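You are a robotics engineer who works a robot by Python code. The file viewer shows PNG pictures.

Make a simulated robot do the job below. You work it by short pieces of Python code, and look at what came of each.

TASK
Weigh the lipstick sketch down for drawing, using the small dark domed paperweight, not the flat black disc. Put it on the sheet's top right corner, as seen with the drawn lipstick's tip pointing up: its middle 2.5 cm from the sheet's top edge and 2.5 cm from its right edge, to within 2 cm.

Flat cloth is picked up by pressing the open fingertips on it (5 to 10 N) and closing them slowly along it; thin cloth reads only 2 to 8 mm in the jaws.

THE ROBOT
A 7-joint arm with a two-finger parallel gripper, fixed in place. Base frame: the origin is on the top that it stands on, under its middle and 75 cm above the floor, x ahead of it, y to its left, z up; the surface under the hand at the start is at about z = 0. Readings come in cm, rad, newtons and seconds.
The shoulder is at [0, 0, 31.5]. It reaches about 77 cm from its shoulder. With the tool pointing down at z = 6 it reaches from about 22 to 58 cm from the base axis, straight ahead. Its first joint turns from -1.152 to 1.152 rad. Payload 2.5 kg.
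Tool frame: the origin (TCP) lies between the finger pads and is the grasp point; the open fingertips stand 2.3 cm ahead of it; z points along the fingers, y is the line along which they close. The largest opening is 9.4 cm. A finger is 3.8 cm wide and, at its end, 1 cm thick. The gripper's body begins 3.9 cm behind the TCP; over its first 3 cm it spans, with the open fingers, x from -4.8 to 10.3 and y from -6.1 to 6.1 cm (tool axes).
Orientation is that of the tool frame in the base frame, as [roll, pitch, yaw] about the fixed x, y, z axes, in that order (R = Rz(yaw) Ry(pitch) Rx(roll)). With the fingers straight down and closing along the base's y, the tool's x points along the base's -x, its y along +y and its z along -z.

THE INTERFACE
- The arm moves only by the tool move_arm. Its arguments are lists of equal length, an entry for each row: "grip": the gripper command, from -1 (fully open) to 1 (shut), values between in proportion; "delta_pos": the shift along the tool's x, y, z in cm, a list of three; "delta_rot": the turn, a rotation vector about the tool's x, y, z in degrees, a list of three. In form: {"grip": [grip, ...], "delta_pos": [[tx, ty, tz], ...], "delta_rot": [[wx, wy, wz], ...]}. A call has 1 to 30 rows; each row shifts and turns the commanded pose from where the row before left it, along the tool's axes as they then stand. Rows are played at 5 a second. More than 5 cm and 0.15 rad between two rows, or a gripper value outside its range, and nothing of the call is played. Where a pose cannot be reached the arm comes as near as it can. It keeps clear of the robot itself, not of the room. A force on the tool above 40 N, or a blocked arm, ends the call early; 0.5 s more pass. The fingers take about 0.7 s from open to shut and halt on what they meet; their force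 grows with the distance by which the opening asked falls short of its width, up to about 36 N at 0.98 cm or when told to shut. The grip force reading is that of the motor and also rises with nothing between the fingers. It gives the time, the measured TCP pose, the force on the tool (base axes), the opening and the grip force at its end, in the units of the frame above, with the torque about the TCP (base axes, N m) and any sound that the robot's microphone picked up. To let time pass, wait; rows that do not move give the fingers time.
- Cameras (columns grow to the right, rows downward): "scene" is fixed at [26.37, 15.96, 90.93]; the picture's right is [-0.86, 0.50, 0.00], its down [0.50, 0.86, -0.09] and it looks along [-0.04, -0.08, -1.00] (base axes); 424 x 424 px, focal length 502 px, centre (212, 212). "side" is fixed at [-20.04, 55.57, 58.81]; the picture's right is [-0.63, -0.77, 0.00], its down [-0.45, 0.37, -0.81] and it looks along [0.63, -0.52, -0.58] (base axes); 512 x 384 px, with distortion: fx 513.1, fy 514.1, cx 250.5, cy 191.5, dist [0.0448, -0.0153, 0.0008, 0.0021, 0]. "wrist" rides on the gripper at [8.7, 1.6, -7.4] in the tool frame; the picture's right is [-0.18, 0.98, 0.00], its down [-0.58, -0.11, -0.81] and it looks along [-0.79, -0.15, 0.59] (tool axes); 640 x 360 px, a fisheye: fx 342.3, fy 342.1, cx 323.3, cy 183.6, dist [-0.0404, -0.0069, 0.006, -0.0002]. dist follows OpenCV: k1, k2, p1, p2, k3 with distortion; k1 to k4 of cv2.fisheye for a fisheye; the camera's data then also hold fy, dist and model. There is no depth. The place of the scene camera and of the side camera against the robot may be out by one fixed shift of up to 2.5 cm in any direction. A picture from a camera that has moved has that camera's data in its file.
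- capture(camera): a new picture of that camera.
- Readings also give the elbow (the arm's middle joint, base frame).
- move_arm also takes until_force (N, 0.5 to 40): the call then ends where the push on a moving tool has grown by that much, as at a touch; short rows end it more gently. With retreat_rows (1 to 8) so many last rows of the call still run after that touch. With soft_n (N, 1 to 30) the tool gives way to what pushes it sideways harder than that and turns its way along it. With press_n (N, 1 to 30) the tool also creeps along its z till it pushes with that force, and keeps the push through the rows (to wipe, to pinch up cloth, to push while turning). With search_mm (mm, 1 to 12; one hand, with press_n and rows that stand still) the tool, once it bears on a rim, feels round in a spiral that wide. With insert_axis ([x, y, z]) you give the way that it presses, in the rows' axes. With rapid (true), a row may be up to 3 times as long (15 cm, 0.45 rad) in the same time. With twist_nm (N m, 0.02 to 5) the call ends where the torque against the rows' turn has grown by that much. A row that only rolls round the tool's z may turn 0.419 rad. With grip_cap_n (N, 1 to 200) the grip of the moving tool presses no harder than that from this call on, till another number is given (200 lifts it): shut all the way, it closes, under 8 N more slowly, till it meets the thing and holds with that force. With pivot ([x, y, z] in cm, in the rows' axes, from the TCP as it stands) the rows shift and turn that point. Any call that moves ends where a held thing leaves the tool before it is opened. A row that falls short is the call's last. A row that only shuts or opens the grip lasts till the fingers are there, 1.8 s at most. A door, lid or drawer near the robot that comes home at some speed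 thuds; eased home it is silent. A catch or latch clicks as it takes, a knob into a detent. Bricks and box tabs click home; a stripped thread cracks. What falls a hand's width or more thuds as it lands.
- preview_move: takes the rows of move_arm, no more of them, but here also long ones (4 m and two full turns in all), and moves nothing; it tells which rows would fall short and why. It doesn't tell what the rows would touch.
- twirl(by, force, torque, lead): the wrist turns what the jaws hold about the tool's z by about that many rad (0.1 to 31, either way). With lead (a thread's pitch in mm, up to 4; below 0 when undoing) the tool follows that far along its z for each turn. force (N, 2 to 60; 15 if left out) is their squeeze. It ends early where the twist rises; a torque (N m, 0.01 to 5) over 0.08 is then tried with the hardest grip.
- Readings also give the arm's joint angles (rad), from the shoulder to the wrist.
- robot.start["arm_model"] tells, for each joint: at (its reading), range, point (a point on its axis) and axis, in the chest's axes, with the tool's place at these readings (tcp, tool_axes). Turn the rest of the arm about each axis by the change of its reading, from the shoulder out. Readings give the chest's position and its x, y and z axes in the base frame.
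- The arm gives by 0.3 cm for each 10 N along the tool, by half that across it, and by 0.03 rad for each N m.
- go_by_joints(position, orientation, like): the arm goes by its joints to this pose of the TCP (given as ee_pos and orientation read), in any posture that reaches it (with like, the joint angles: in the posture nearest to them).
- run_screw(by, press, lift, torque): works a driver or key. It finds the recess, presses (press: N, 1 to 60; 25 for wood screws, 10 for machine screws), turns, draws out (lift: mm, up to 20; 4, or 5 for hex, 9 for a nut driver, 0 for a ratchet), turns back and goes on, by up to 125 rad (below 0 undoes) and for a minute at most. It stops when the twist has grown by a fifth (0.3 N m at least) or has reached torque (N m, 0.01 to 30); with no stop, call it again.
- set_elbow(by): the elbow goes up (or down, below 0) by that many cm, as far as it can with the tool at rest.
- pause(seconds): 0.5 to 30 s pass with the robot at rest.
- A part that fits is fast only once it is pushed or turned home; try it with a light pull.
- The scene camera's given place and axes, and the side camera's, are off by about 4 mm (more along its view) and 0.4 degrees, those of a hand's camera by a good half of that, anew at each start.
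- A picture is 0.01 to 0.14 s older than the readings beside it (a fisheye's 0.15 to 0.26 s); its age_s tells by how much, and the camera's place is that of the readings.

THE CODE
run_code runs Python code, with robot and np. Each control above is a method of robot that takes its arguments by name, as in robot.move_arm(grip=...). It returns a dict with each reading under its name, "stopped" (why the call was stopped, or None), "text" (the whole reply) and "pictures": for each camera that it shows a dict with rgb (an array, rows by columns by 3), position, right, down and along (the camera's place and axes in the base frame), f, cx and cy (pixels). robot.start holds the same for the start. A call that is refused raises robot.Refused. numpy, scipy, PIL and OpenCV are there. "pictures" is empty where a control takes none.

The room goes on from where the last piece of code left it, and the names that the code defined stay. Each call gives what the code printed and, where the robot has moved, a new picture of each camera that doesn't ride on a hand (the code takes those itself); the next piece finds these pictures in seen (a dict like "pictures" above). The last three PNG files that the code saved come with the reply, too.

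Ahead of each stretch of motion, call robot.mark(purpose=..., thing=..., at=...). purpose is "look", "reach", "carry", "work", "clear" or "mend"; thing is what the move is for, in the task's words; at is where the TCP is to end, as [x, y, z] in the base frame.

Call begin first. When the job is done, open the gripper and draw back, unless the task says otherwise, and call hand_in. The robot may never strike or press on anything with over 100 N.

Request:
begin()

```text
The code runs in /workdir/runs/start0.
t: 0.0
ee_pos: [37.8, 5.92, 28.76]
orientation: [3.141, 0.0, -3.141]
contact_force: [0.0, 0.2, -0.3]
torque: [-0.01, -0.02, 0.0]
gripper_width: 9.38
gripper_force: 0.1
joint angles: [-0.12, 0.297, 0.038, 1.829, -0.014, 1.016, 0.164]
elbow: [11.16, 1.44, 58.97]
chest position: [-0.1, 0.11, 31.33]
chest axes: [[1.0, 0.0002, 0.0], [-0.0002, 1.0, 0.0], [0.0, 0.0, 1.0]]
at 0 s; pictures: scene, side
```

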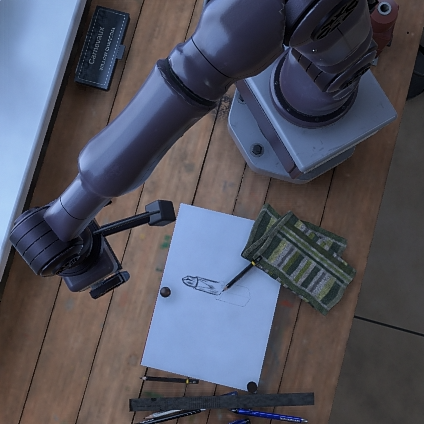

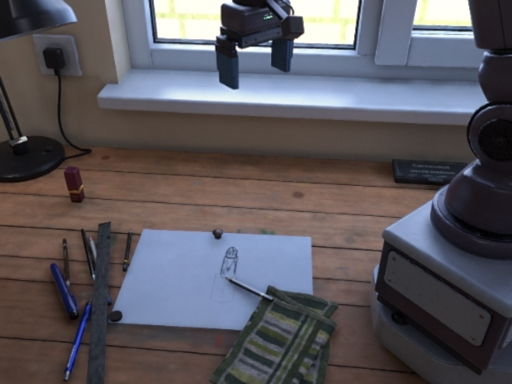

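```python
from PIL import Image
import cv2
st=robot.start
print(st.keys())
for k,v in st['pictures'].items():
    print(k,{a:(b if a!='rgb' else b.shape) for a,b in v.items()})
sc=st['pictures']['scene']; sd=st['pictures']['side']
Image.fromarray(sc['rgb'][185:424,110:349]).resize((1195,1195),Image.BICUBIC).save('sc.png')
Image.fromarray(sd['rgb'][205:365,85:345]).resize((1300,800),Image.BICUBIC).save('sd.png')
w=robot.capture(camera='wrist')
print(w['text'])
wp=w['pictures']['wrist']
print({a:(b if a!='rgb' else b.shape) for a,b in wp.items()})
Image.fromarray(wp['rgb']).resize((1280,720),Image.BICUBIC).save('w.png')
```

```text
dict_keys(['stopped', 'text', 't', 'ee_pos', 'orientation', 'contact_force', 'torque', 'gripper_width', 'gripper_force', 'joint angles', 'elbow', 'chest position', 'chest axes', 'pictures', 'arm_model'])
scene {'position': array([26.37, 15.96, 90.93]), 'right': array([-0.8632,  0.5049,  0.    ]), 'down': array([ 0.5029,  0.8598, -0.0881]), 'along': array([-0.0445, -0.0761, -0.9961]), 'f': 501.9, 'cx': 212.0, 'cy': 212.0, 'age_s': 0.104, 'rgb': (424, 424, 3)}
wrist {'position': array([29.23,  7.52, 36.39]), 'right': array([ 1.828e-01,  9.832e-01, -1.000e-04]), 'down': array([ 0.5812, -0.108 ,  0.8065]), 'along': array([ 0.7929, -0.1475, -0.5912]), 'f': 342.3, 'cx': 323.3, 'cy': 183.6, 'fy': 342.1, 'dist': array([-0.0404, -0.0069,  0.006 , -0.0002]), 'model': 'fisheye', 'age_s': 0.231, 'rgb': (360, 640, 3)}
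side {'position': array([-20.04,  55.57,  58.81]), 'right': array([-0.6338, -0.7735,  0.    ]), 'down': array([-0.4495,  0.3684, -0.8138]), 'along': array([ 0.6294, -0.5158, -0.5812]), 'f': 513.1, 'cx': 250.5, 'cy': 191.5, 'fy': 514.1, 'dist': array([ 0.0448, -0.0153,  0.0008,  0.0021,  0.    ]), 'model': 'radial', 'age_s': 0.089, 'rgb': (384, 512, 3)}
taken
{'position': array([29.23,  7.52, 36.39]), 'right': array([ 1.828e-01,  9.832e-01, -1.000e-04]), 'down': array([ 0.5812, -0.108 ,  0.8065]), 'along': array([ 0.7929, -0.1475, -0.5912]), 'f': 342.3, 'cx': 323.3, 'cy': 183.6, 'fy': 342.1, 'dist': array([-0.0404, -0.0069,  0.006 , -0.0002]), 'model': 'fisheye', 'age_s': 0.231, 'rgb': (360, 640, 3)}
at 0 s; pictures: sc.png, sd.png, w.png
```

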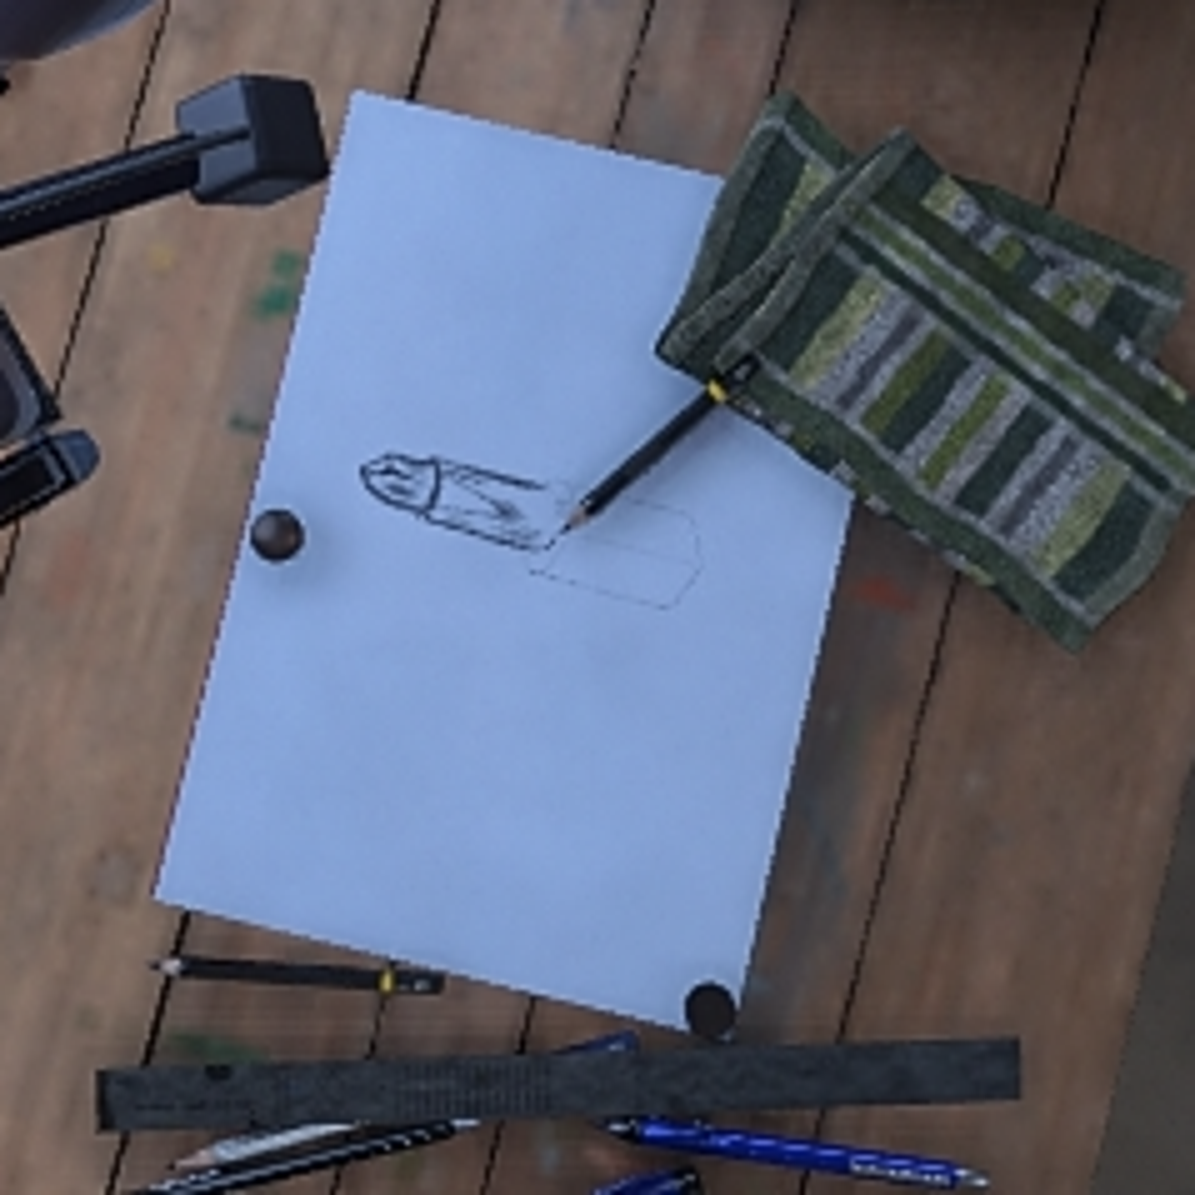

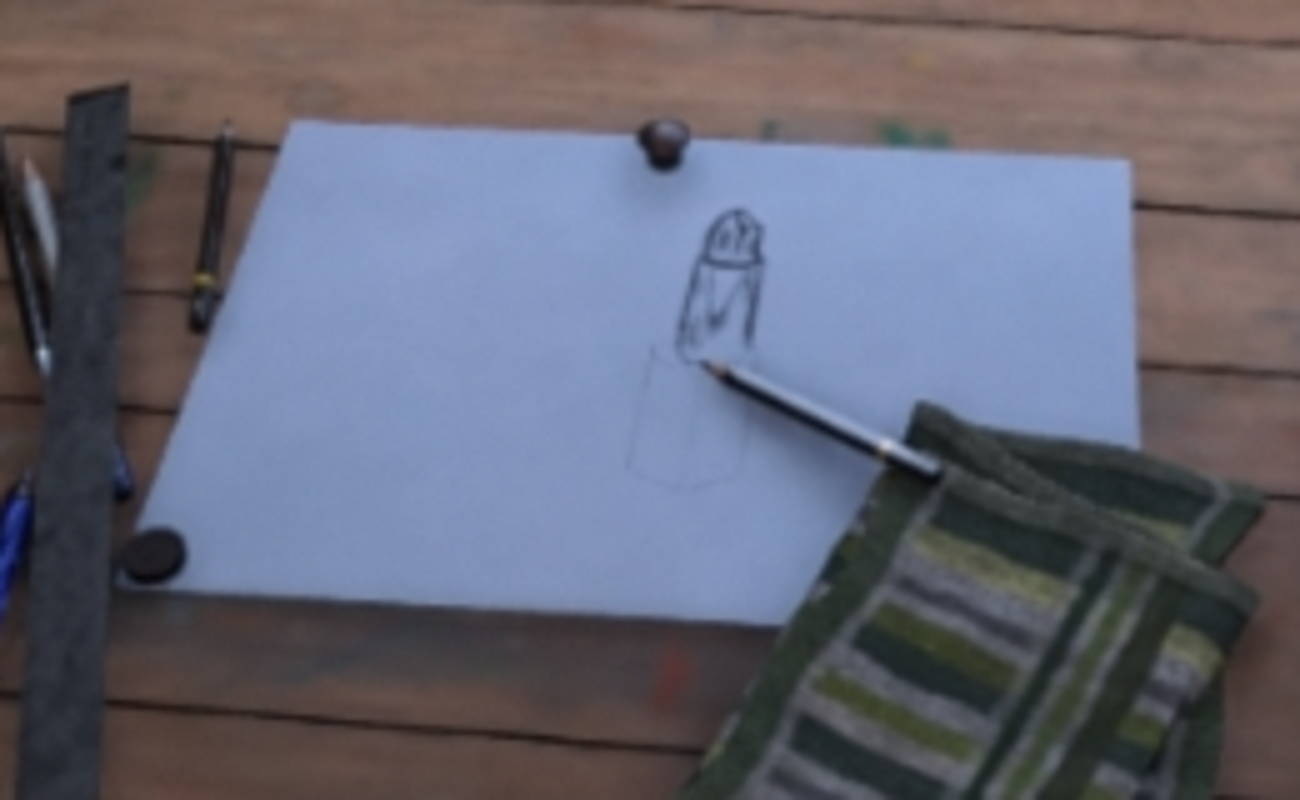

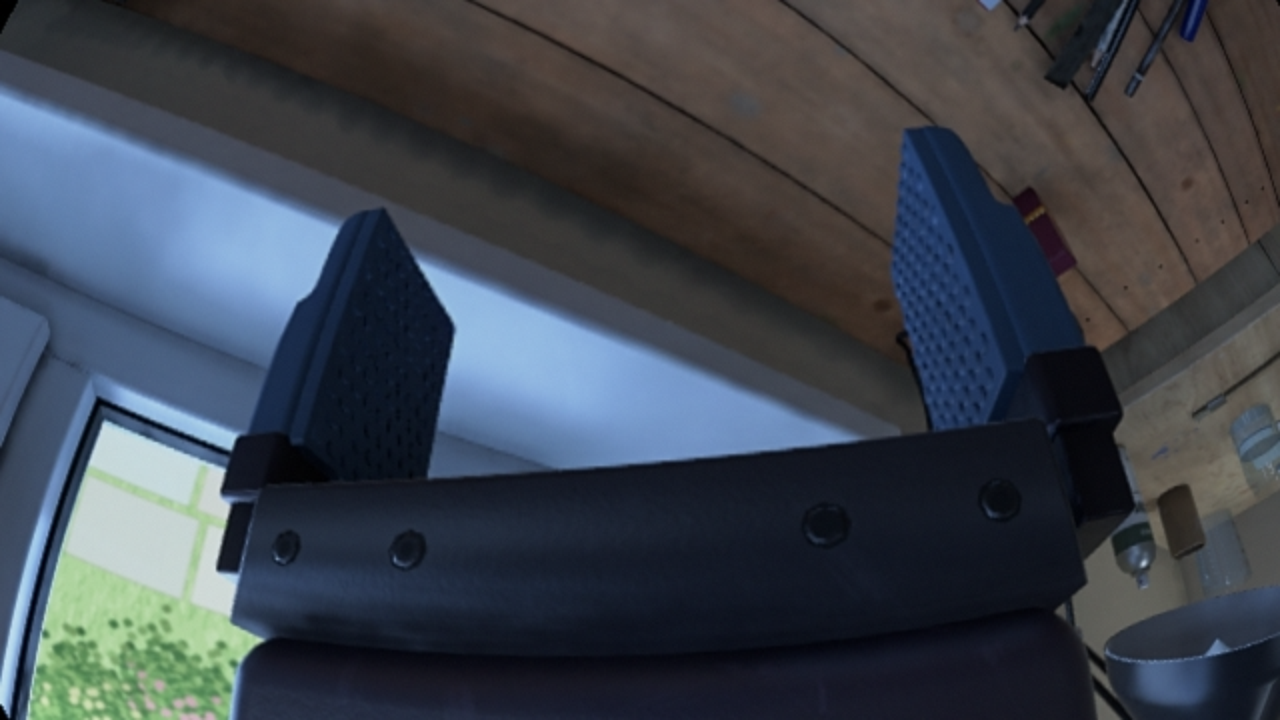

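```python
def ray(c,u,v):
    K=np.array([[c['f'],0,c['cx']],[0,c.get('fy',c['f']),c['cy']],[0,0,1.]])
    p=np.array([[[u,v]]],float)
    if c.get('model')=='fisheye': x,y=cv2.fisheye.undistortPoints(p,K,np.array(c['dist']))[0,0]
    elif 'dist' in c: x,y=cv2.undistortPoints(p,K,np.array(c['dist']))[0,0]
    else: x,y=(u-c['cx'])/c['f'],(v-c['cy'])/c['f']
    d=c['right']*x+c['down']*y+c['along']
    return d/np.linalg.norm(d)
def onz(c,u,v,z=0):
    d=ray(c,u,v); return c['position']+d*(z-c['position'][2])/d[2]
def proj(c,P):
    q=np.array(P,float)-c['position']; q=np.array([[[q@c['right'],q@c['down'],q@c['along']]]])
    K=np.array([[c['f'],0,c['cx']],[0,c.get('fy',c['f']),c['cy']],[0,0,1.]])
    if c.get('model')=='fisheye': return cv2.fisheye.projectPoints(q,np.zeros(3),np.zeros(3),K,np.array(c['dist']))[0][0,0]
    return cv2.projectPoints(q,np.zeros(3),np.zeros(3),K,np.array(c.get('dist',np.zeros(5))))[0][0,0]
def tri(obs):
    A=np.zeros((3,3));b=np.zeros(3)
    for c,u,v in obs:
        d=ray(c,u,v);M=np.eye(3)-np.outer(d,d);A+=M;b+=M@c['position']
    P=np.linalg.solve(A,b)
    return P,[np.linalg.norm(np.cross(P-c['position'],ray(c,u,v))) for c,u,v in obs]
np.set_printoptions(precision=2,suppress=True)
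S=lambda x,y:(110+x/5-.5,185+y/5-.5)
D=lambda x,y:(85+x/5-.5,205+y/5-.5)
pts={'TR':(S(354,89),D(1130,160)),'TL':(S(155,898),D(291,121)),'W':(S(277,535),D(663,140)),'disc':(S(711,1009),D(153,553)),'tip':(S(360,470),D(739,209))}
for k,(a,b) in pts.items():
    print(k,onz(sc,*a),onz(sd,*b),tri([(sc,*a),(sd,*b)]))
print(onz(wp,990/2,11/2))
N=8
A=np.mean([robot.capture(camera='scene')['pictures']['scene']['rgb'] for i in range(N)],0)
B=np.mean([robot.capture(camera='side')['pictures']['side']['rgb'] for i in range(N)],0)
g=lambda x:(255*(np.clip(x/255,0,1))**0.6).astype(np.uint8)
a=Image.fromarray(g(A[277:307,150:180])).resize((600,600),Image.BICUBIC)
b=Image.fromarray(g(B[219:249,203:233])).resize((600,600),Image.BICUBIC)
Image.fromarray(np.hstack([a,b])).save('z.png')
```

```text
TR [26.4   4.57  0.  ] [26.49  3.83  0.  ] (array([26.24,  4.46,  0.5 ]), [np.float64(0.23145585374774075), np.float64(0.23145585374773123)])
TL [46.9  25.96  0.  ] [47.04 25.54 -0.  ] (array([46.73, 25.81,  0.36]), [np.float64(0.1334898529565685), np.float64(0.13348985295655622)])
W [36.83 17.1   0.  ] [37.75 15.87  0.  ] (array([36.55, 16.93,  1.36]), [np.float64(0.19581298674524542), np.float64(0.19581298674524178)])
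disc [31.85 39.2   0.  ] [32.15 38.57  0.  ] (array([31.71, 38.88,  0.64]), [np.float64(0.17736235937533146), np.float64(0.177362359375332)])
tip [33.1 16.6  0. ] [33.14 16.02  0.  ] (array([32.94, 16.44,  0.39]), [np.float64(0.2101387965315316), np.float64(0.21013879653153894)])
[46.31 25.25  0.  ]
at 0 s; pictures: z.png
```

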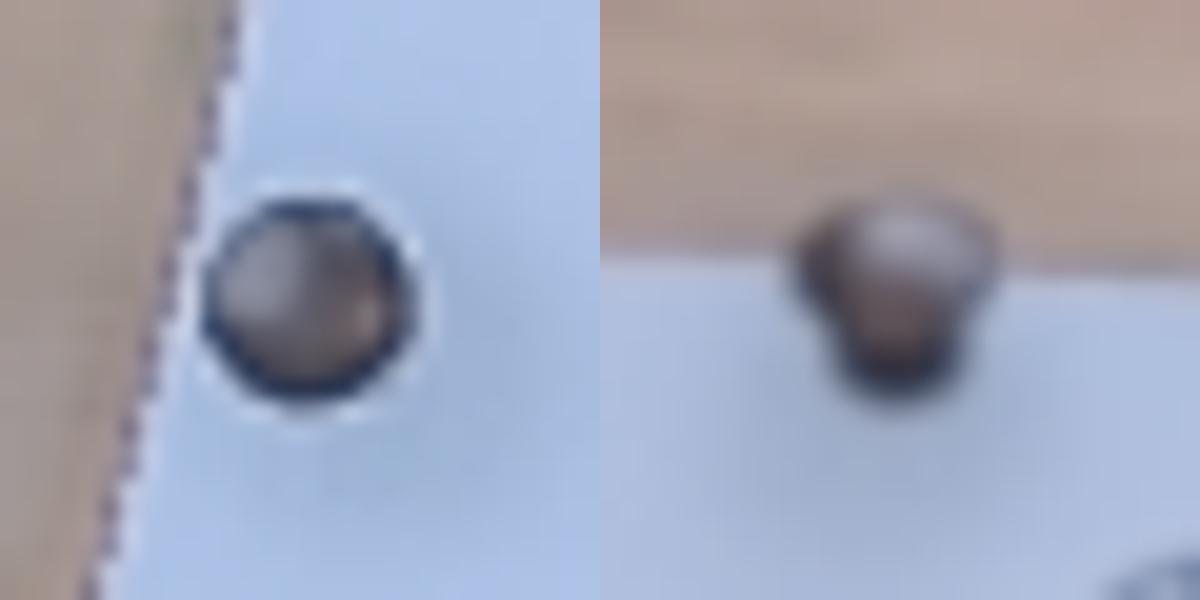

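```python
for p in [(228,125),(250,168),(300,184),(352,158)]:
    print('plate',onz(sc,*p,0),onz(sc,*p,2))
Image.fromarray(g(A[20:220,200:424])).resize((1120,1000),Image.BICUBIC).save('a.png')
Image.fromarray(g(B)).resize((1280,960),Image.BICUBIC).save('b.png')
# sill edge: intersect planes
def plane(c,p,q):
    n=np.cross(ray(c,*p),ray(c,*q)); return n,n@c['position']
n1,d1=plane(sc,(84,0),(0,285)); n2,d2=plane(sd,(100,97),(465,112))
for y in (-20,-10,0,10,20):
    print(np.linalg.solve(np.array([n1,n2,[0,1,0]]),[d1,d2,y]))
print(robot.start['arm_model'])
```

```text
plate [11.61 -3.42  0.  ] [11.94 -2.99  2.  ]
plate [12.21  5.54  0.  ] [12.52  5.77  2.  ]
plate [ 5.83 12.7   0.  ] [ 6.28 12.77  2.  ]
plate [-4.91 13.4   0.  ] [-4.22 13.46  2.  ]
[ 32.6  -20.    14.73]
[ 42.57 -10.    14.72]
[52.55  0.   14.71]
[62.52 10.   14.69]
[72.5  20.   14.68]
{'at': [-0.1206, 0.2974, 0.03892, 1.82841, -0.01344, 1.01613, 0.16493], 'range': [[-1.11701, 1.11701], [-1.46608, 2.05949], [-2.56563, 2.56563], [0.03491, 2.56563], [-2.86234, 2.86234], [-2.00713, 2.00713], [-3.00197, 3.00197]], 'point': [[0.0, 0.0, -11.5], [0.0, 0.0, 0.0], [2.62, 0.32, 8.61], [11.31, 1.48, 27.88], [20.79, 3.02, 25.15], [37.89, 5.87, 14.41], [37.89, 5.87, 8.01]], 'axis': [[0.0, 0.0, -1.0], [-0.1203, 0.9927, 0.0], [0.2909, 0.0353, 0.9561], [-0.1572, 0.9875, 0.0114], [0.8385, 0.1396, -0.5267], [-0.1642, 0.9864, 0.0], [0.0, 0.0, -1.0]], 'slides': [False, False, False, False, False, False, False], 'tcp': [37.89, 5.87, -2.69], 'tool_axes': [[-1.0, -0.0001, 0.0], [-0.0001, 1.0, 0.0], [0.0, 0.0, -1.0]]}
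at 0 s; pictures: a.png, b.png
```

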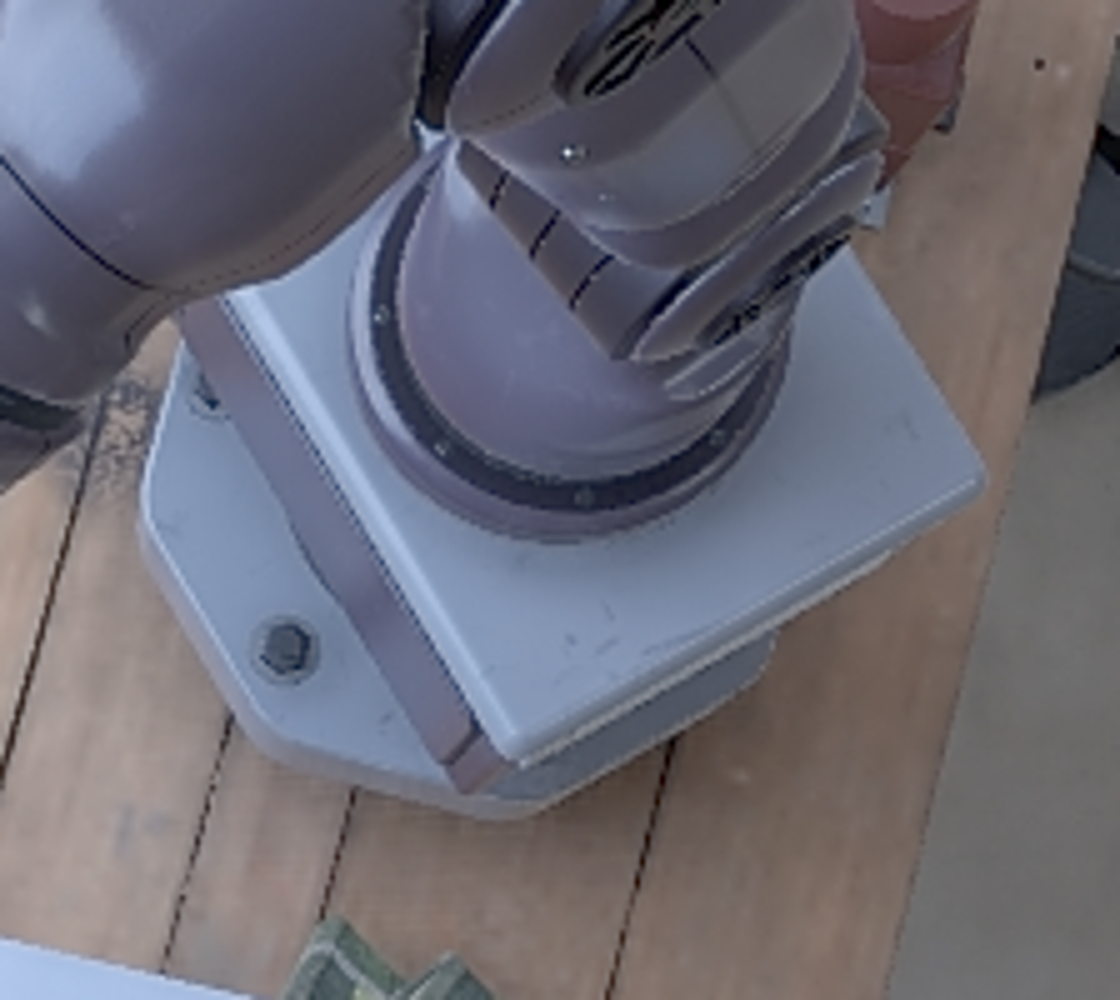

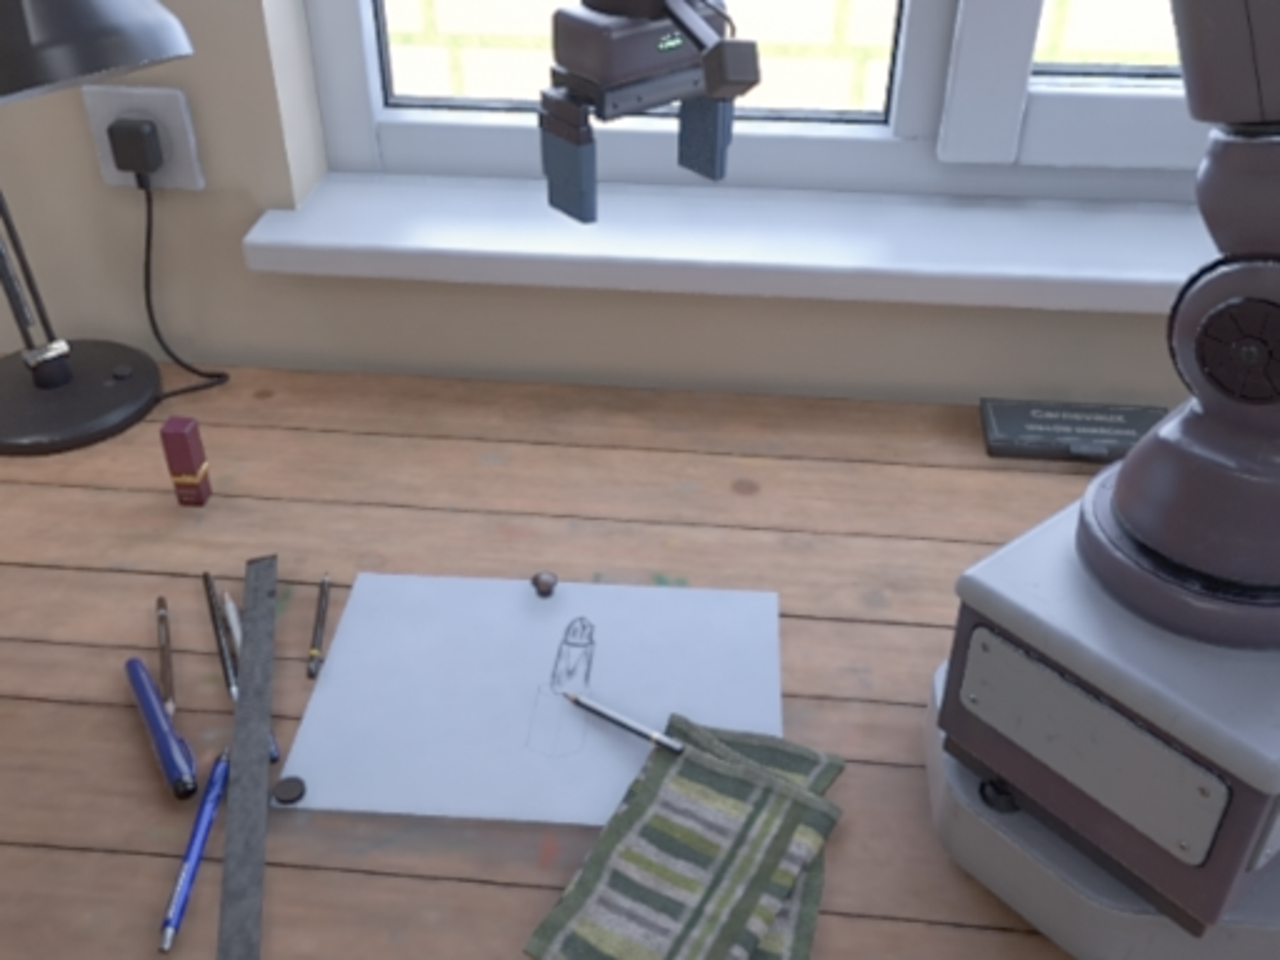

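```python
from scipy.spatial.transform import Rotation as Rot
R0=np.diag([-1.,1,-1])
cmd=np.array(st['ee_pos'],float); gcmd=-1.
def rows(path,grips,start=None):
    p=np.vstack([cmd if start is None else start,path])
    d=np.diff(p,axis=0)@R0
    return dict(grip=[float(x) for x in grips],delta_pos=d.tolist(),delta_rot=[[0,0,0]]*len(d))
def ease(n):
    t=np.arange(1,n+1)/n; return 3*t**2-2*t**3
def line(a,b,n): return np.array(a)+np.outer(ease(n),np.array(b)-np.array(a))
print(robot.preview_move(**rows([[36.4,16.7,7.5],[36.4,16.7,2.6],[36.4,16.7,6],[26.1,7.8,6],[26.1,7.8,2.6],[26.1,7.8,12],[32,2,20]],[0]*7))['text'])
```

```text
every row is in reach
at 0 s; pictures: scene, side
```

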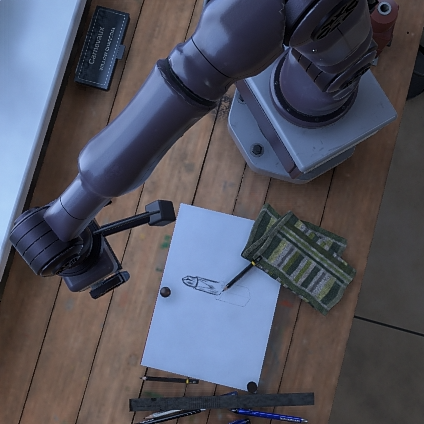

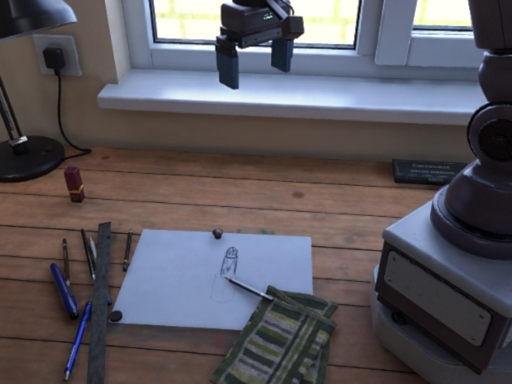

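```python
def bez(P,n):
    from math import comb
    P=np.array(P,float);k=len(P)-1;t=ease(n)[:,None]
    return sum(comb(k,i)*t**i*(1-t)**(k-i)*P[i] for i in range(k+1))
def go(path,g1=None,**kw):
    global cmd,gcmd
    n=len(path); g1=gcmd if g1 is None else g1
    gr=np.linspace(gcmd,g1,n+1)[1:]
    r=robot.move_arm(**rows(path,gr),**kw)
    cmd=np.array(path[-1],float) if not r['stopped'] else np.array(r['ee_pos'],float); gcmd=g1
    print(r['text']); return r
T=[36.3,16.6,7.5]
robot.mark(purpose='reach',thing='small dark domed paperweight',at=T)
r=go(bez([cmd,[36.3,16.6,16],T],12),0.1)
w1=robot.capture(camera='wrist')['pictures']['wrist']
Image.fromarray(g(w1['rgb'])).resize((1280,720),Image.BICUBIC).save('w.png')
print(proj(w1,[36.5,16.9,1]))
```

```text
t: 2.9
ee_pos: [36.26, 16.61, 7.54]
orientation: [3.141, -0.002, 3.14]
contact_force: [-0.4, 0.9, 0.7]
torque: [-0.04, -0.03, 0.01]
gripper_width: 4.18
gripper_force: 0.0
joint angles: [-0.389, 0.819, 0.045, 1.848, -0.068, 0.48, 0.483]
elbow: [22.09, 8.78, 50.06]
joints allow a turn about the tool's z of: [3.316, -4.363]
chest position: [-0.1, 0.11, 31.33]
chest axes: [[1.0, 0.0, 0.0], [0.0, 1.0, 0.0], [0.0, 0.0, 1.0]]
[329.62  58.96]
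at 3 s; pictures: scene, side, w.png
```

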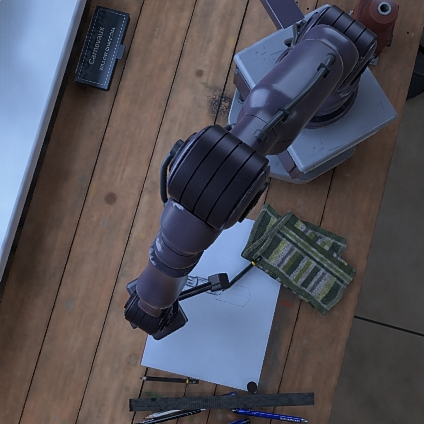

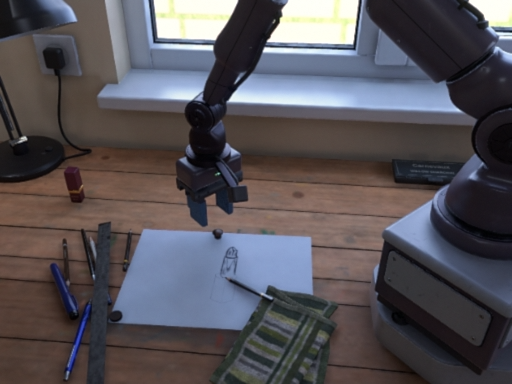

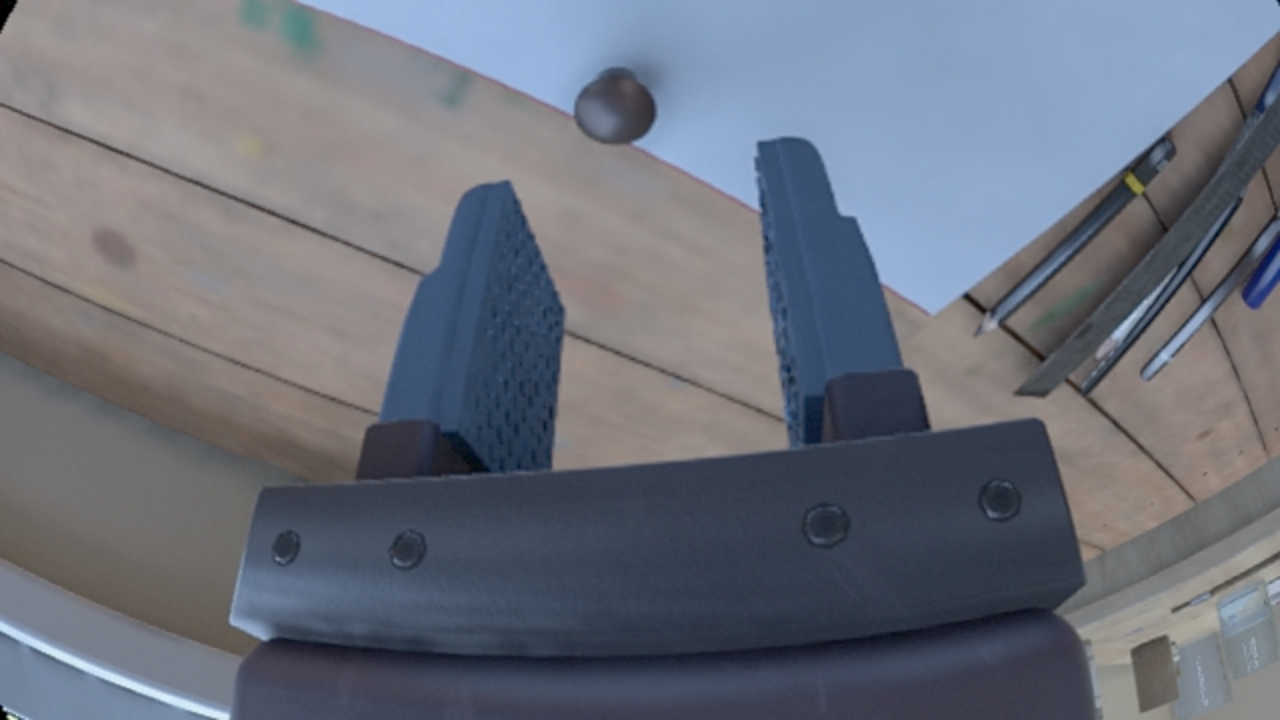

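```python
W=np.mean([robot.capture(camera='wrist')['pictures']['wrist']['rgb'] for i in range(6)],0)
Image.fromarray(g(W[20:90,273:343])).resize((840,840),Image.BICUBIC).save('z.png')
H=lambda x,y:(x/2-.5,y/2-.5)
print(w1['position'])
print('TL',onz(w1,*H(931,315)), onz(wp,*H(990,11)), tri([(w1,*H(931,315)),(wp,*H(990,11))]))
E=[onz(w1,*H(*p)) for p in [(300,2),(450,63),(570,115),(640,148),(755,211),(900,295)]]
print(np.array(E))
for z in (0.8,1,1.2,1.4): print('cap',z,onz(w1,*H(615,109),z))
print('foot',onz(w1,*H(617,86),0))
tcp=np.array(r['ee_pos'])
for s in (-1,1):
    for x in (-1.9,1.9):
        print(s,x,(proj(w1,tcp+[x,s*2.09,-2.3])+.5)*2, proj(sd,tcp+[x,s*2.09,-2.3]))
B1=np.mean([robot.capture(camera='side')['pictures']['side']['rgb'] for i in range(N)],0)
Image.fromarray(g(B1[170:250,170:250])).resize((800,800),Image.BICUBIC).save('b.png')
```

```text
[27.71 18.23 14.93]
TL [46.32 24.95  0.  ] [46.24 25.18  0.  ] (array([46.12, 24.97,  0.21]), [np.float64(0.09771127407330753), np.float64(0.0977112740733032)])
[[31.24  8.98  0.  ]
 [34.26 12.08  0.  ]
 [36.55 14.58  0.  ]
 [37.95 16.12  0.  ]
 [40.69 18.94  0.  ]
 [45.07 23.64  0.  ]]
cap 0.8 [36.14 15.87  0.8 ]
cap 1 [36.02 15.91  1.  ]
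cap 1.2 [35.9  15.94  1.2 ]
cap 1.4 [35.78 15.97  1.4 ]
foot [35.94 15.94  0.  ]
-1 -1.9 [510.55 171.09] [234.34 215.38]
-1 1.9 [567.19 308.76] [220.88 204.86]
1 -1.9 [747.06 133.71] [214.27 225.38]
1 1.9 [762.62 284.19] [201.03 214.32]
at 3 s; pictures: z.png, b.png
```

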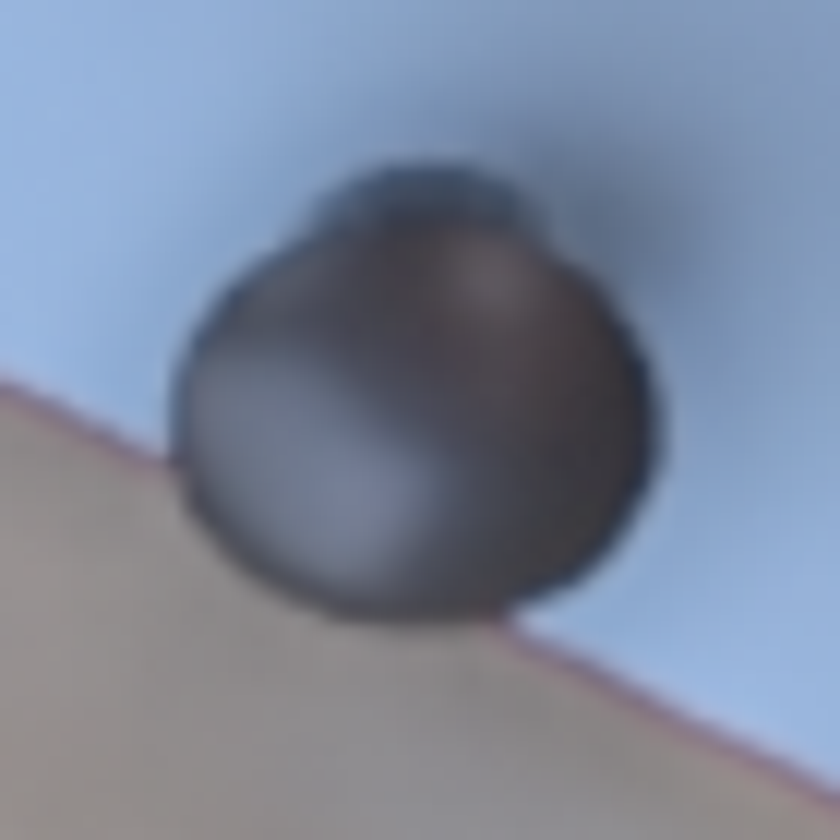

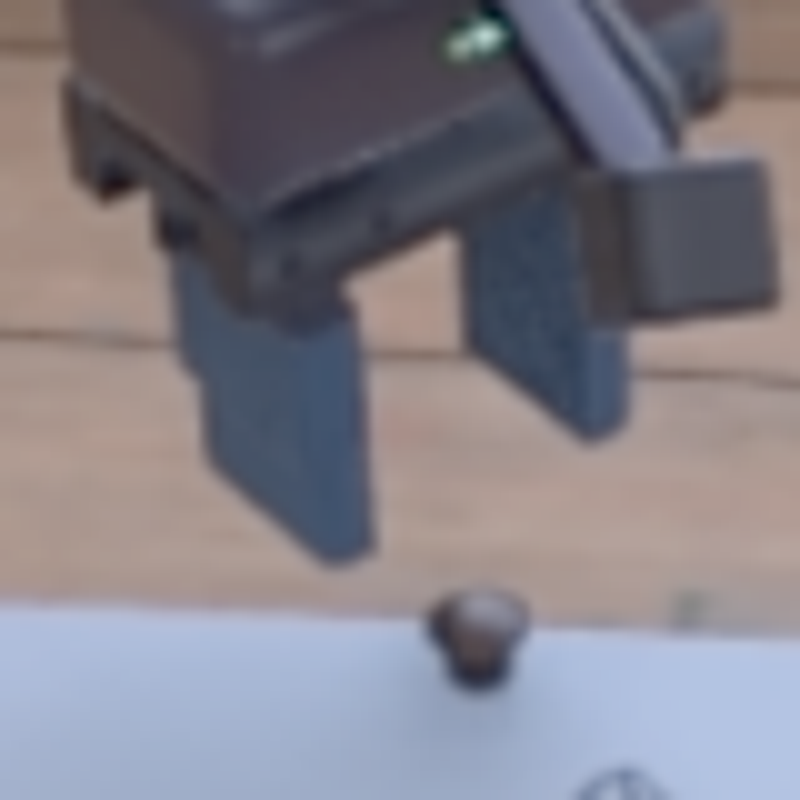

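```python
G=[35.9,15.92,2.7]
robot.mark(purpose='reach',thing='small dark domed paperweight',at=G)
r=go(bez([cmd,[35.9,15.92,5.5],G],7),until_force=5)
w2=robot.capture(camera='wrist')['pictures']['wrist']
Image.fromarray(g(w2['rgb'])).resize((1280,720),Image.BICUBIC).save('w.png')
print((proj(w2,[35.9,15.92,1.2])+.5)*2)
```

```text
t: 5.5
ee_pos: [36.01, 15.86, 2.69]
orientation: [3.141, -0.002, 3.14]
contact_force: [0.5, -1.2, -0.7]
torque: [0.02, -0.02, -0.03]
gripper_width: 4.18
gripper_force: 0.0
joint angles: [-0.387, 0.948, 0.035, 1.824, -0.073, 0.372, 0.476]
elbow: [23.91, 10.0, 46.94]
joints allow a turn about the tool's z of: [3.491, -4.363]
chest position: [-0.1, 0.11, 31.33]
chest axes: [[1.0, 0.0, 0.0], [0.0, 1.0, 0.0], [0.0, 0.0, 1.0]]
[644.   256.92]
at 5 s; pictures: scene, side, w.png
```

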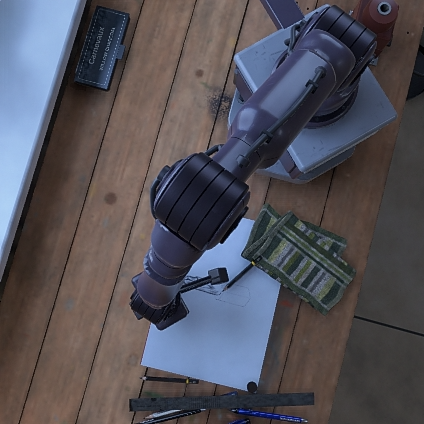

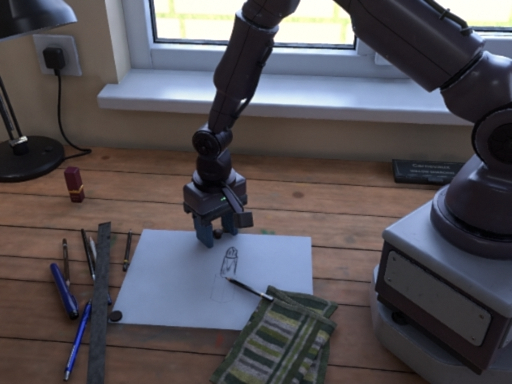

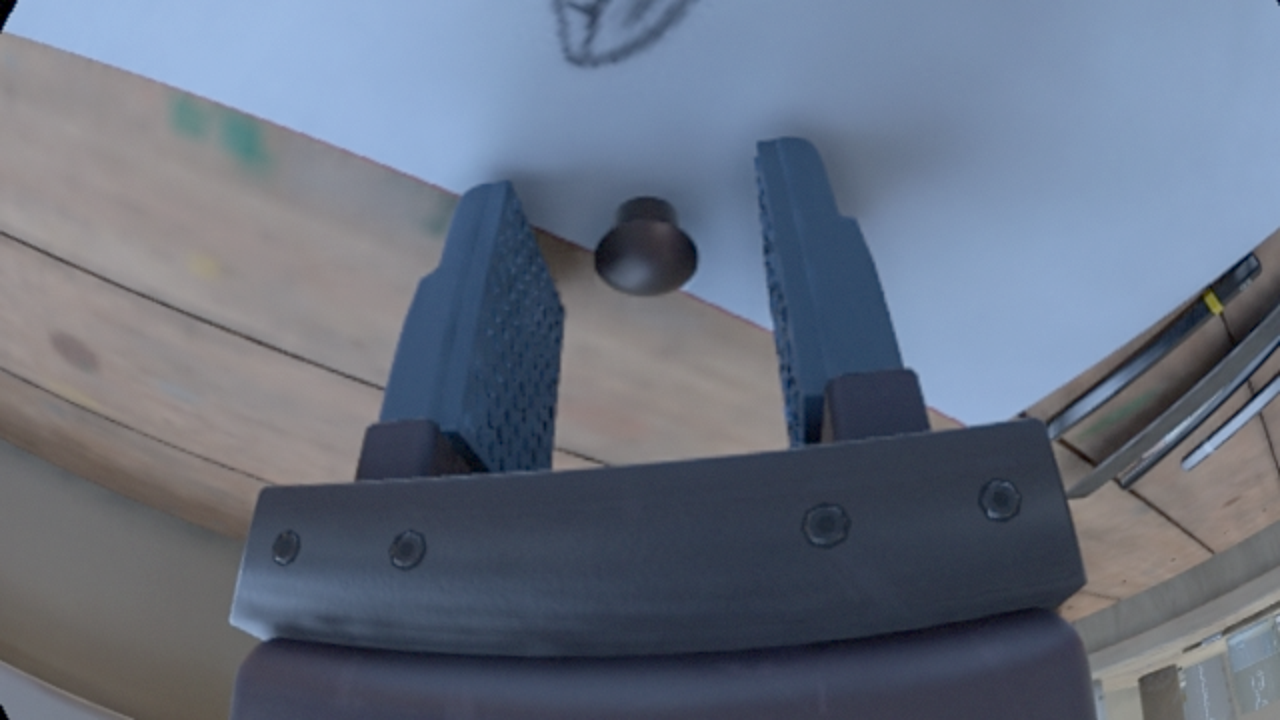

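```python
print(tri([(w1,*H(615,109)),(w2,*H(646,258))]))
robot.mark(purpose='reach',thing='small dark domed paperweight',at=G)
r=go(np.array([cmd]),1.0,grip_cap_n=10)
w3=robot.capture(camera='wrist')['pictures']['wrist']
Image.fromarray(g(w3['rgb'])).resize((1280,720),Image.BICUBIC).save('w.png')
```

```text
(array([35.83, 15.96,  1.3 ]), [np.float64(0.005455654812708695), np.float64(0.005455654812710157)])
t: 7.4
ee_pos: [36.02, 15.87, 2.68]
orientation: [3.139, -0.002, 3.14]
contact_force: [0.7, 1.1, 0.8]
mean force: [-0.14, -0.04, 0.2]
torque: [0.01, 0.02, 0.04]
gripper_width: 1.83
gripper_force: 9.3
joint angles: [-0.387, 0.948, 0.035, 1.824, -0.073, 0.372, 0.476]
elbow: [23.91, 10.0, 46.94]
joints allow a turn about the tool's z of: [3.491, -4.363]
chest position: [-0.1, 0.11, 31.33]
chest axes: [[1.0, 0.0, 0.0], [0.0, 1.0, 0.0], [0.0, 0.0, 1.0]]
at 7 s; pictures: scene, side, w.png
```

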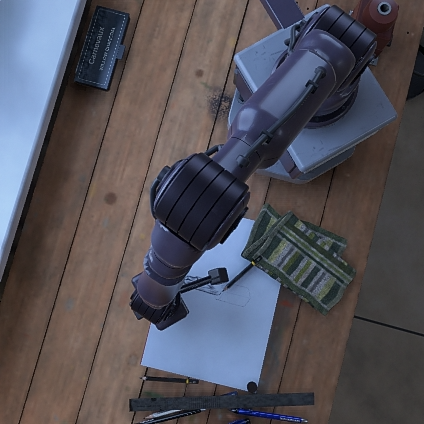

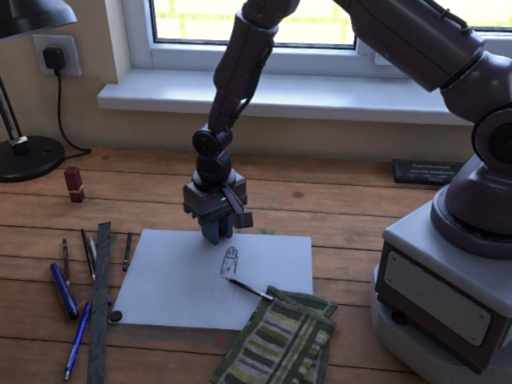

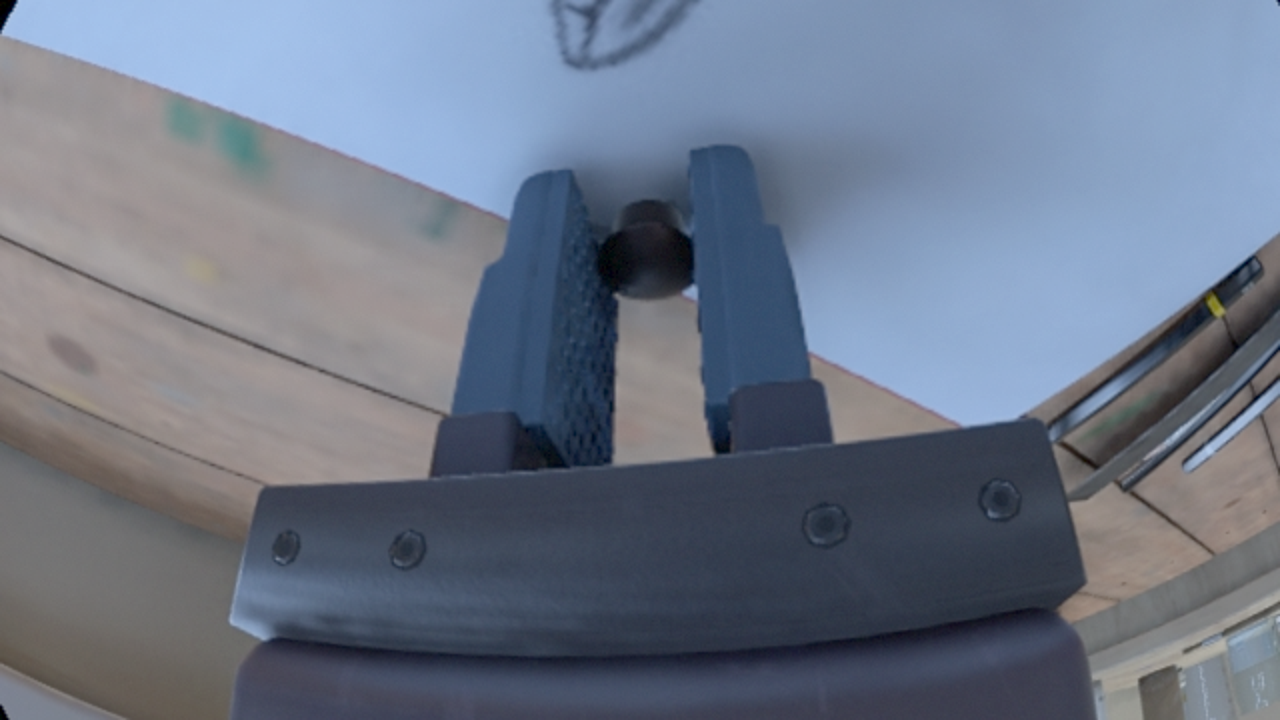

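```python
P=np.array([25.65,6.97,3.7])
robot.mark(purpose='carry',thing='small dark domed paperweight',at=[25.65,6.97,2.68])
r=go(bez([cmd,cmd+[0,0,5],P+[0,0,4],P],13))
w4=robot.capture(camera='wrist')['pictures']['wrist']
Image.fromarray(g(w4['rgb'])).resize((1280,720),Image.BICUBIC).save('w.png')
```

```text
t: 9.5
ee_pos: [28.64, 9.38, 6.52]
orientation: [-3.142, 0.004, -3.141]
contact_force: [-0.3, -1.1, 0.3]
torque: [0.0, -0.03, -0.03]
gripper_width: 0.34
gripper_force: 0.1
joint angles: [-0.291, 0.712, 0.028, 2.234, -0.096, 0.194, 0.408]
elbow: [20.73, 6.32, 52.62]
joints allow a turn about the tool's z of: [3.84, -4.363]
chest position: [-0.1, 0.11, 31.33]
chest axes: [[1.0, 0.0, 0.0], [0.0, 1.0, 0.0], [0.0, 0.0, 1.0]]
stopped in row 8: the held thing left the tool; the commanded pose is now the measured one
at 10 s; pictures: scene, side, w.png
```

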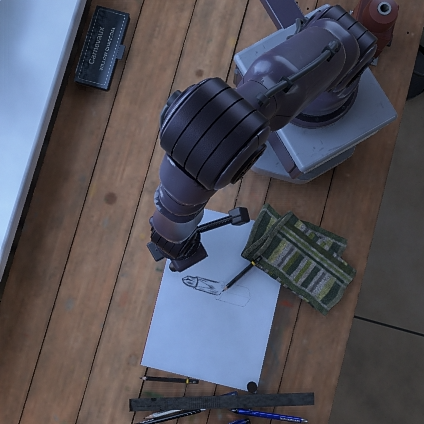

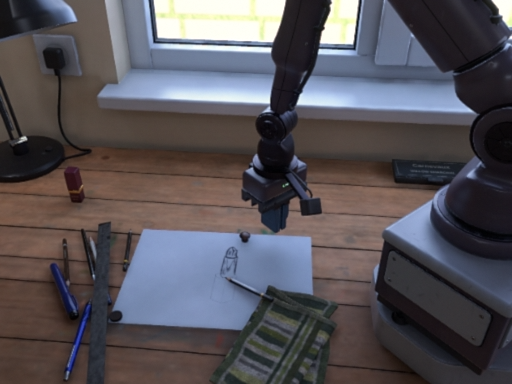

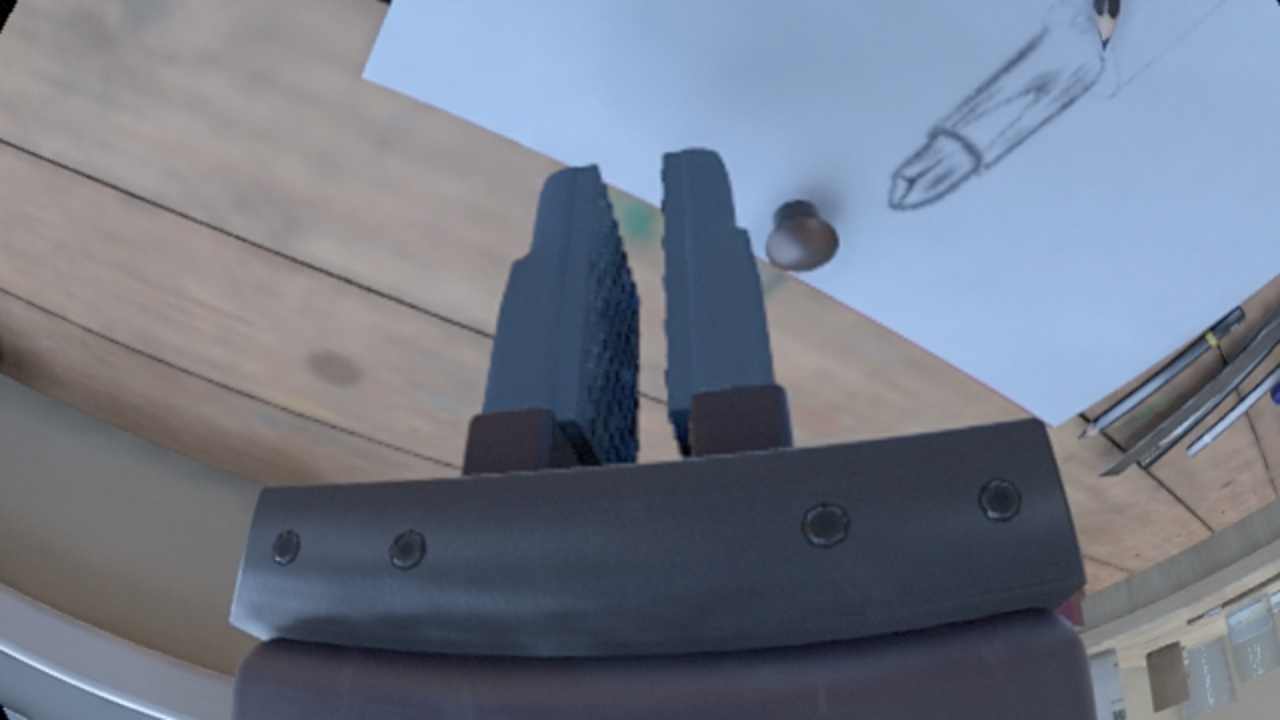

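```python
cs=[robot.capture(camera='wrist') for i in range(6)]
w5=cs[-1]['pictures']['wrist']; print(w5['position'],w4['position'])
W=np.mean([c['pictures']['wrist']['rgb'] for c in cs],0)
Image.fromarray(g(W)).resize((1280,720),Image.BICUBIC).save('w.png')
a=Image.fromarray(g(W[80:160,361:441])).resize((640,640),Image.BICUBIC)
b=Image.fromarray(g(w3['rgb'][70:170,273:373].astype(float)*2)).resize((640,640),Image.BICUBIC)
Image.fromarray(np.hstack([a,b])).save('z.png')
B2=np.mean([robot.capture(camera='side')['pictures']['side']['rgb'] for i in range(N)],0)
Image.fromarray(g(B2[190:270,220:320])).resize((1000,800),Image.BICUBIC).save('b.png')
print('TR',onz(w5,*H(362,77)),'TL',onz(w5,*H(1053,427)))
print('cap',onz(w5,*H(802,243),1.3))
print('tip',tri([(w2,*H(580,65)),(w5,*H(895,208))]))
print('TL',tri([(w1,*H(931,315)),(wp,*H(990,11)),(w5,*H(1053,427))]))
print('knot',tri([(w1,*H(114,247)),(w2,*H(73,350)),(w5,*H(333,368))]))
```

```text
[20.04 11.06 13.88] [20.04 11.06 13.88]
TR [25.92  3.05  0.  ] TL [46.8 25.2 -0. ]
cap [32.38 12.78  1.3 ]
tip (array([32.29, 15.55,  0.33]), [np.float64(0.05036048731071365), np.float64(0.05036048731071527)])
TL (array([46.06, 24.89,  0.33]), [np.float64(0.10545057716327898), np.float64(0.11616419626471922), np.float64(0.0804860352723786)])
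knot (array([36.48, -3.94, -0.11]), [np.float64(0.08407072631794887), np.float64(0.05639605608352758), np.float64(0.1391192391257303)])
at 10 s; pictures: w.png, z.png, b.png
```

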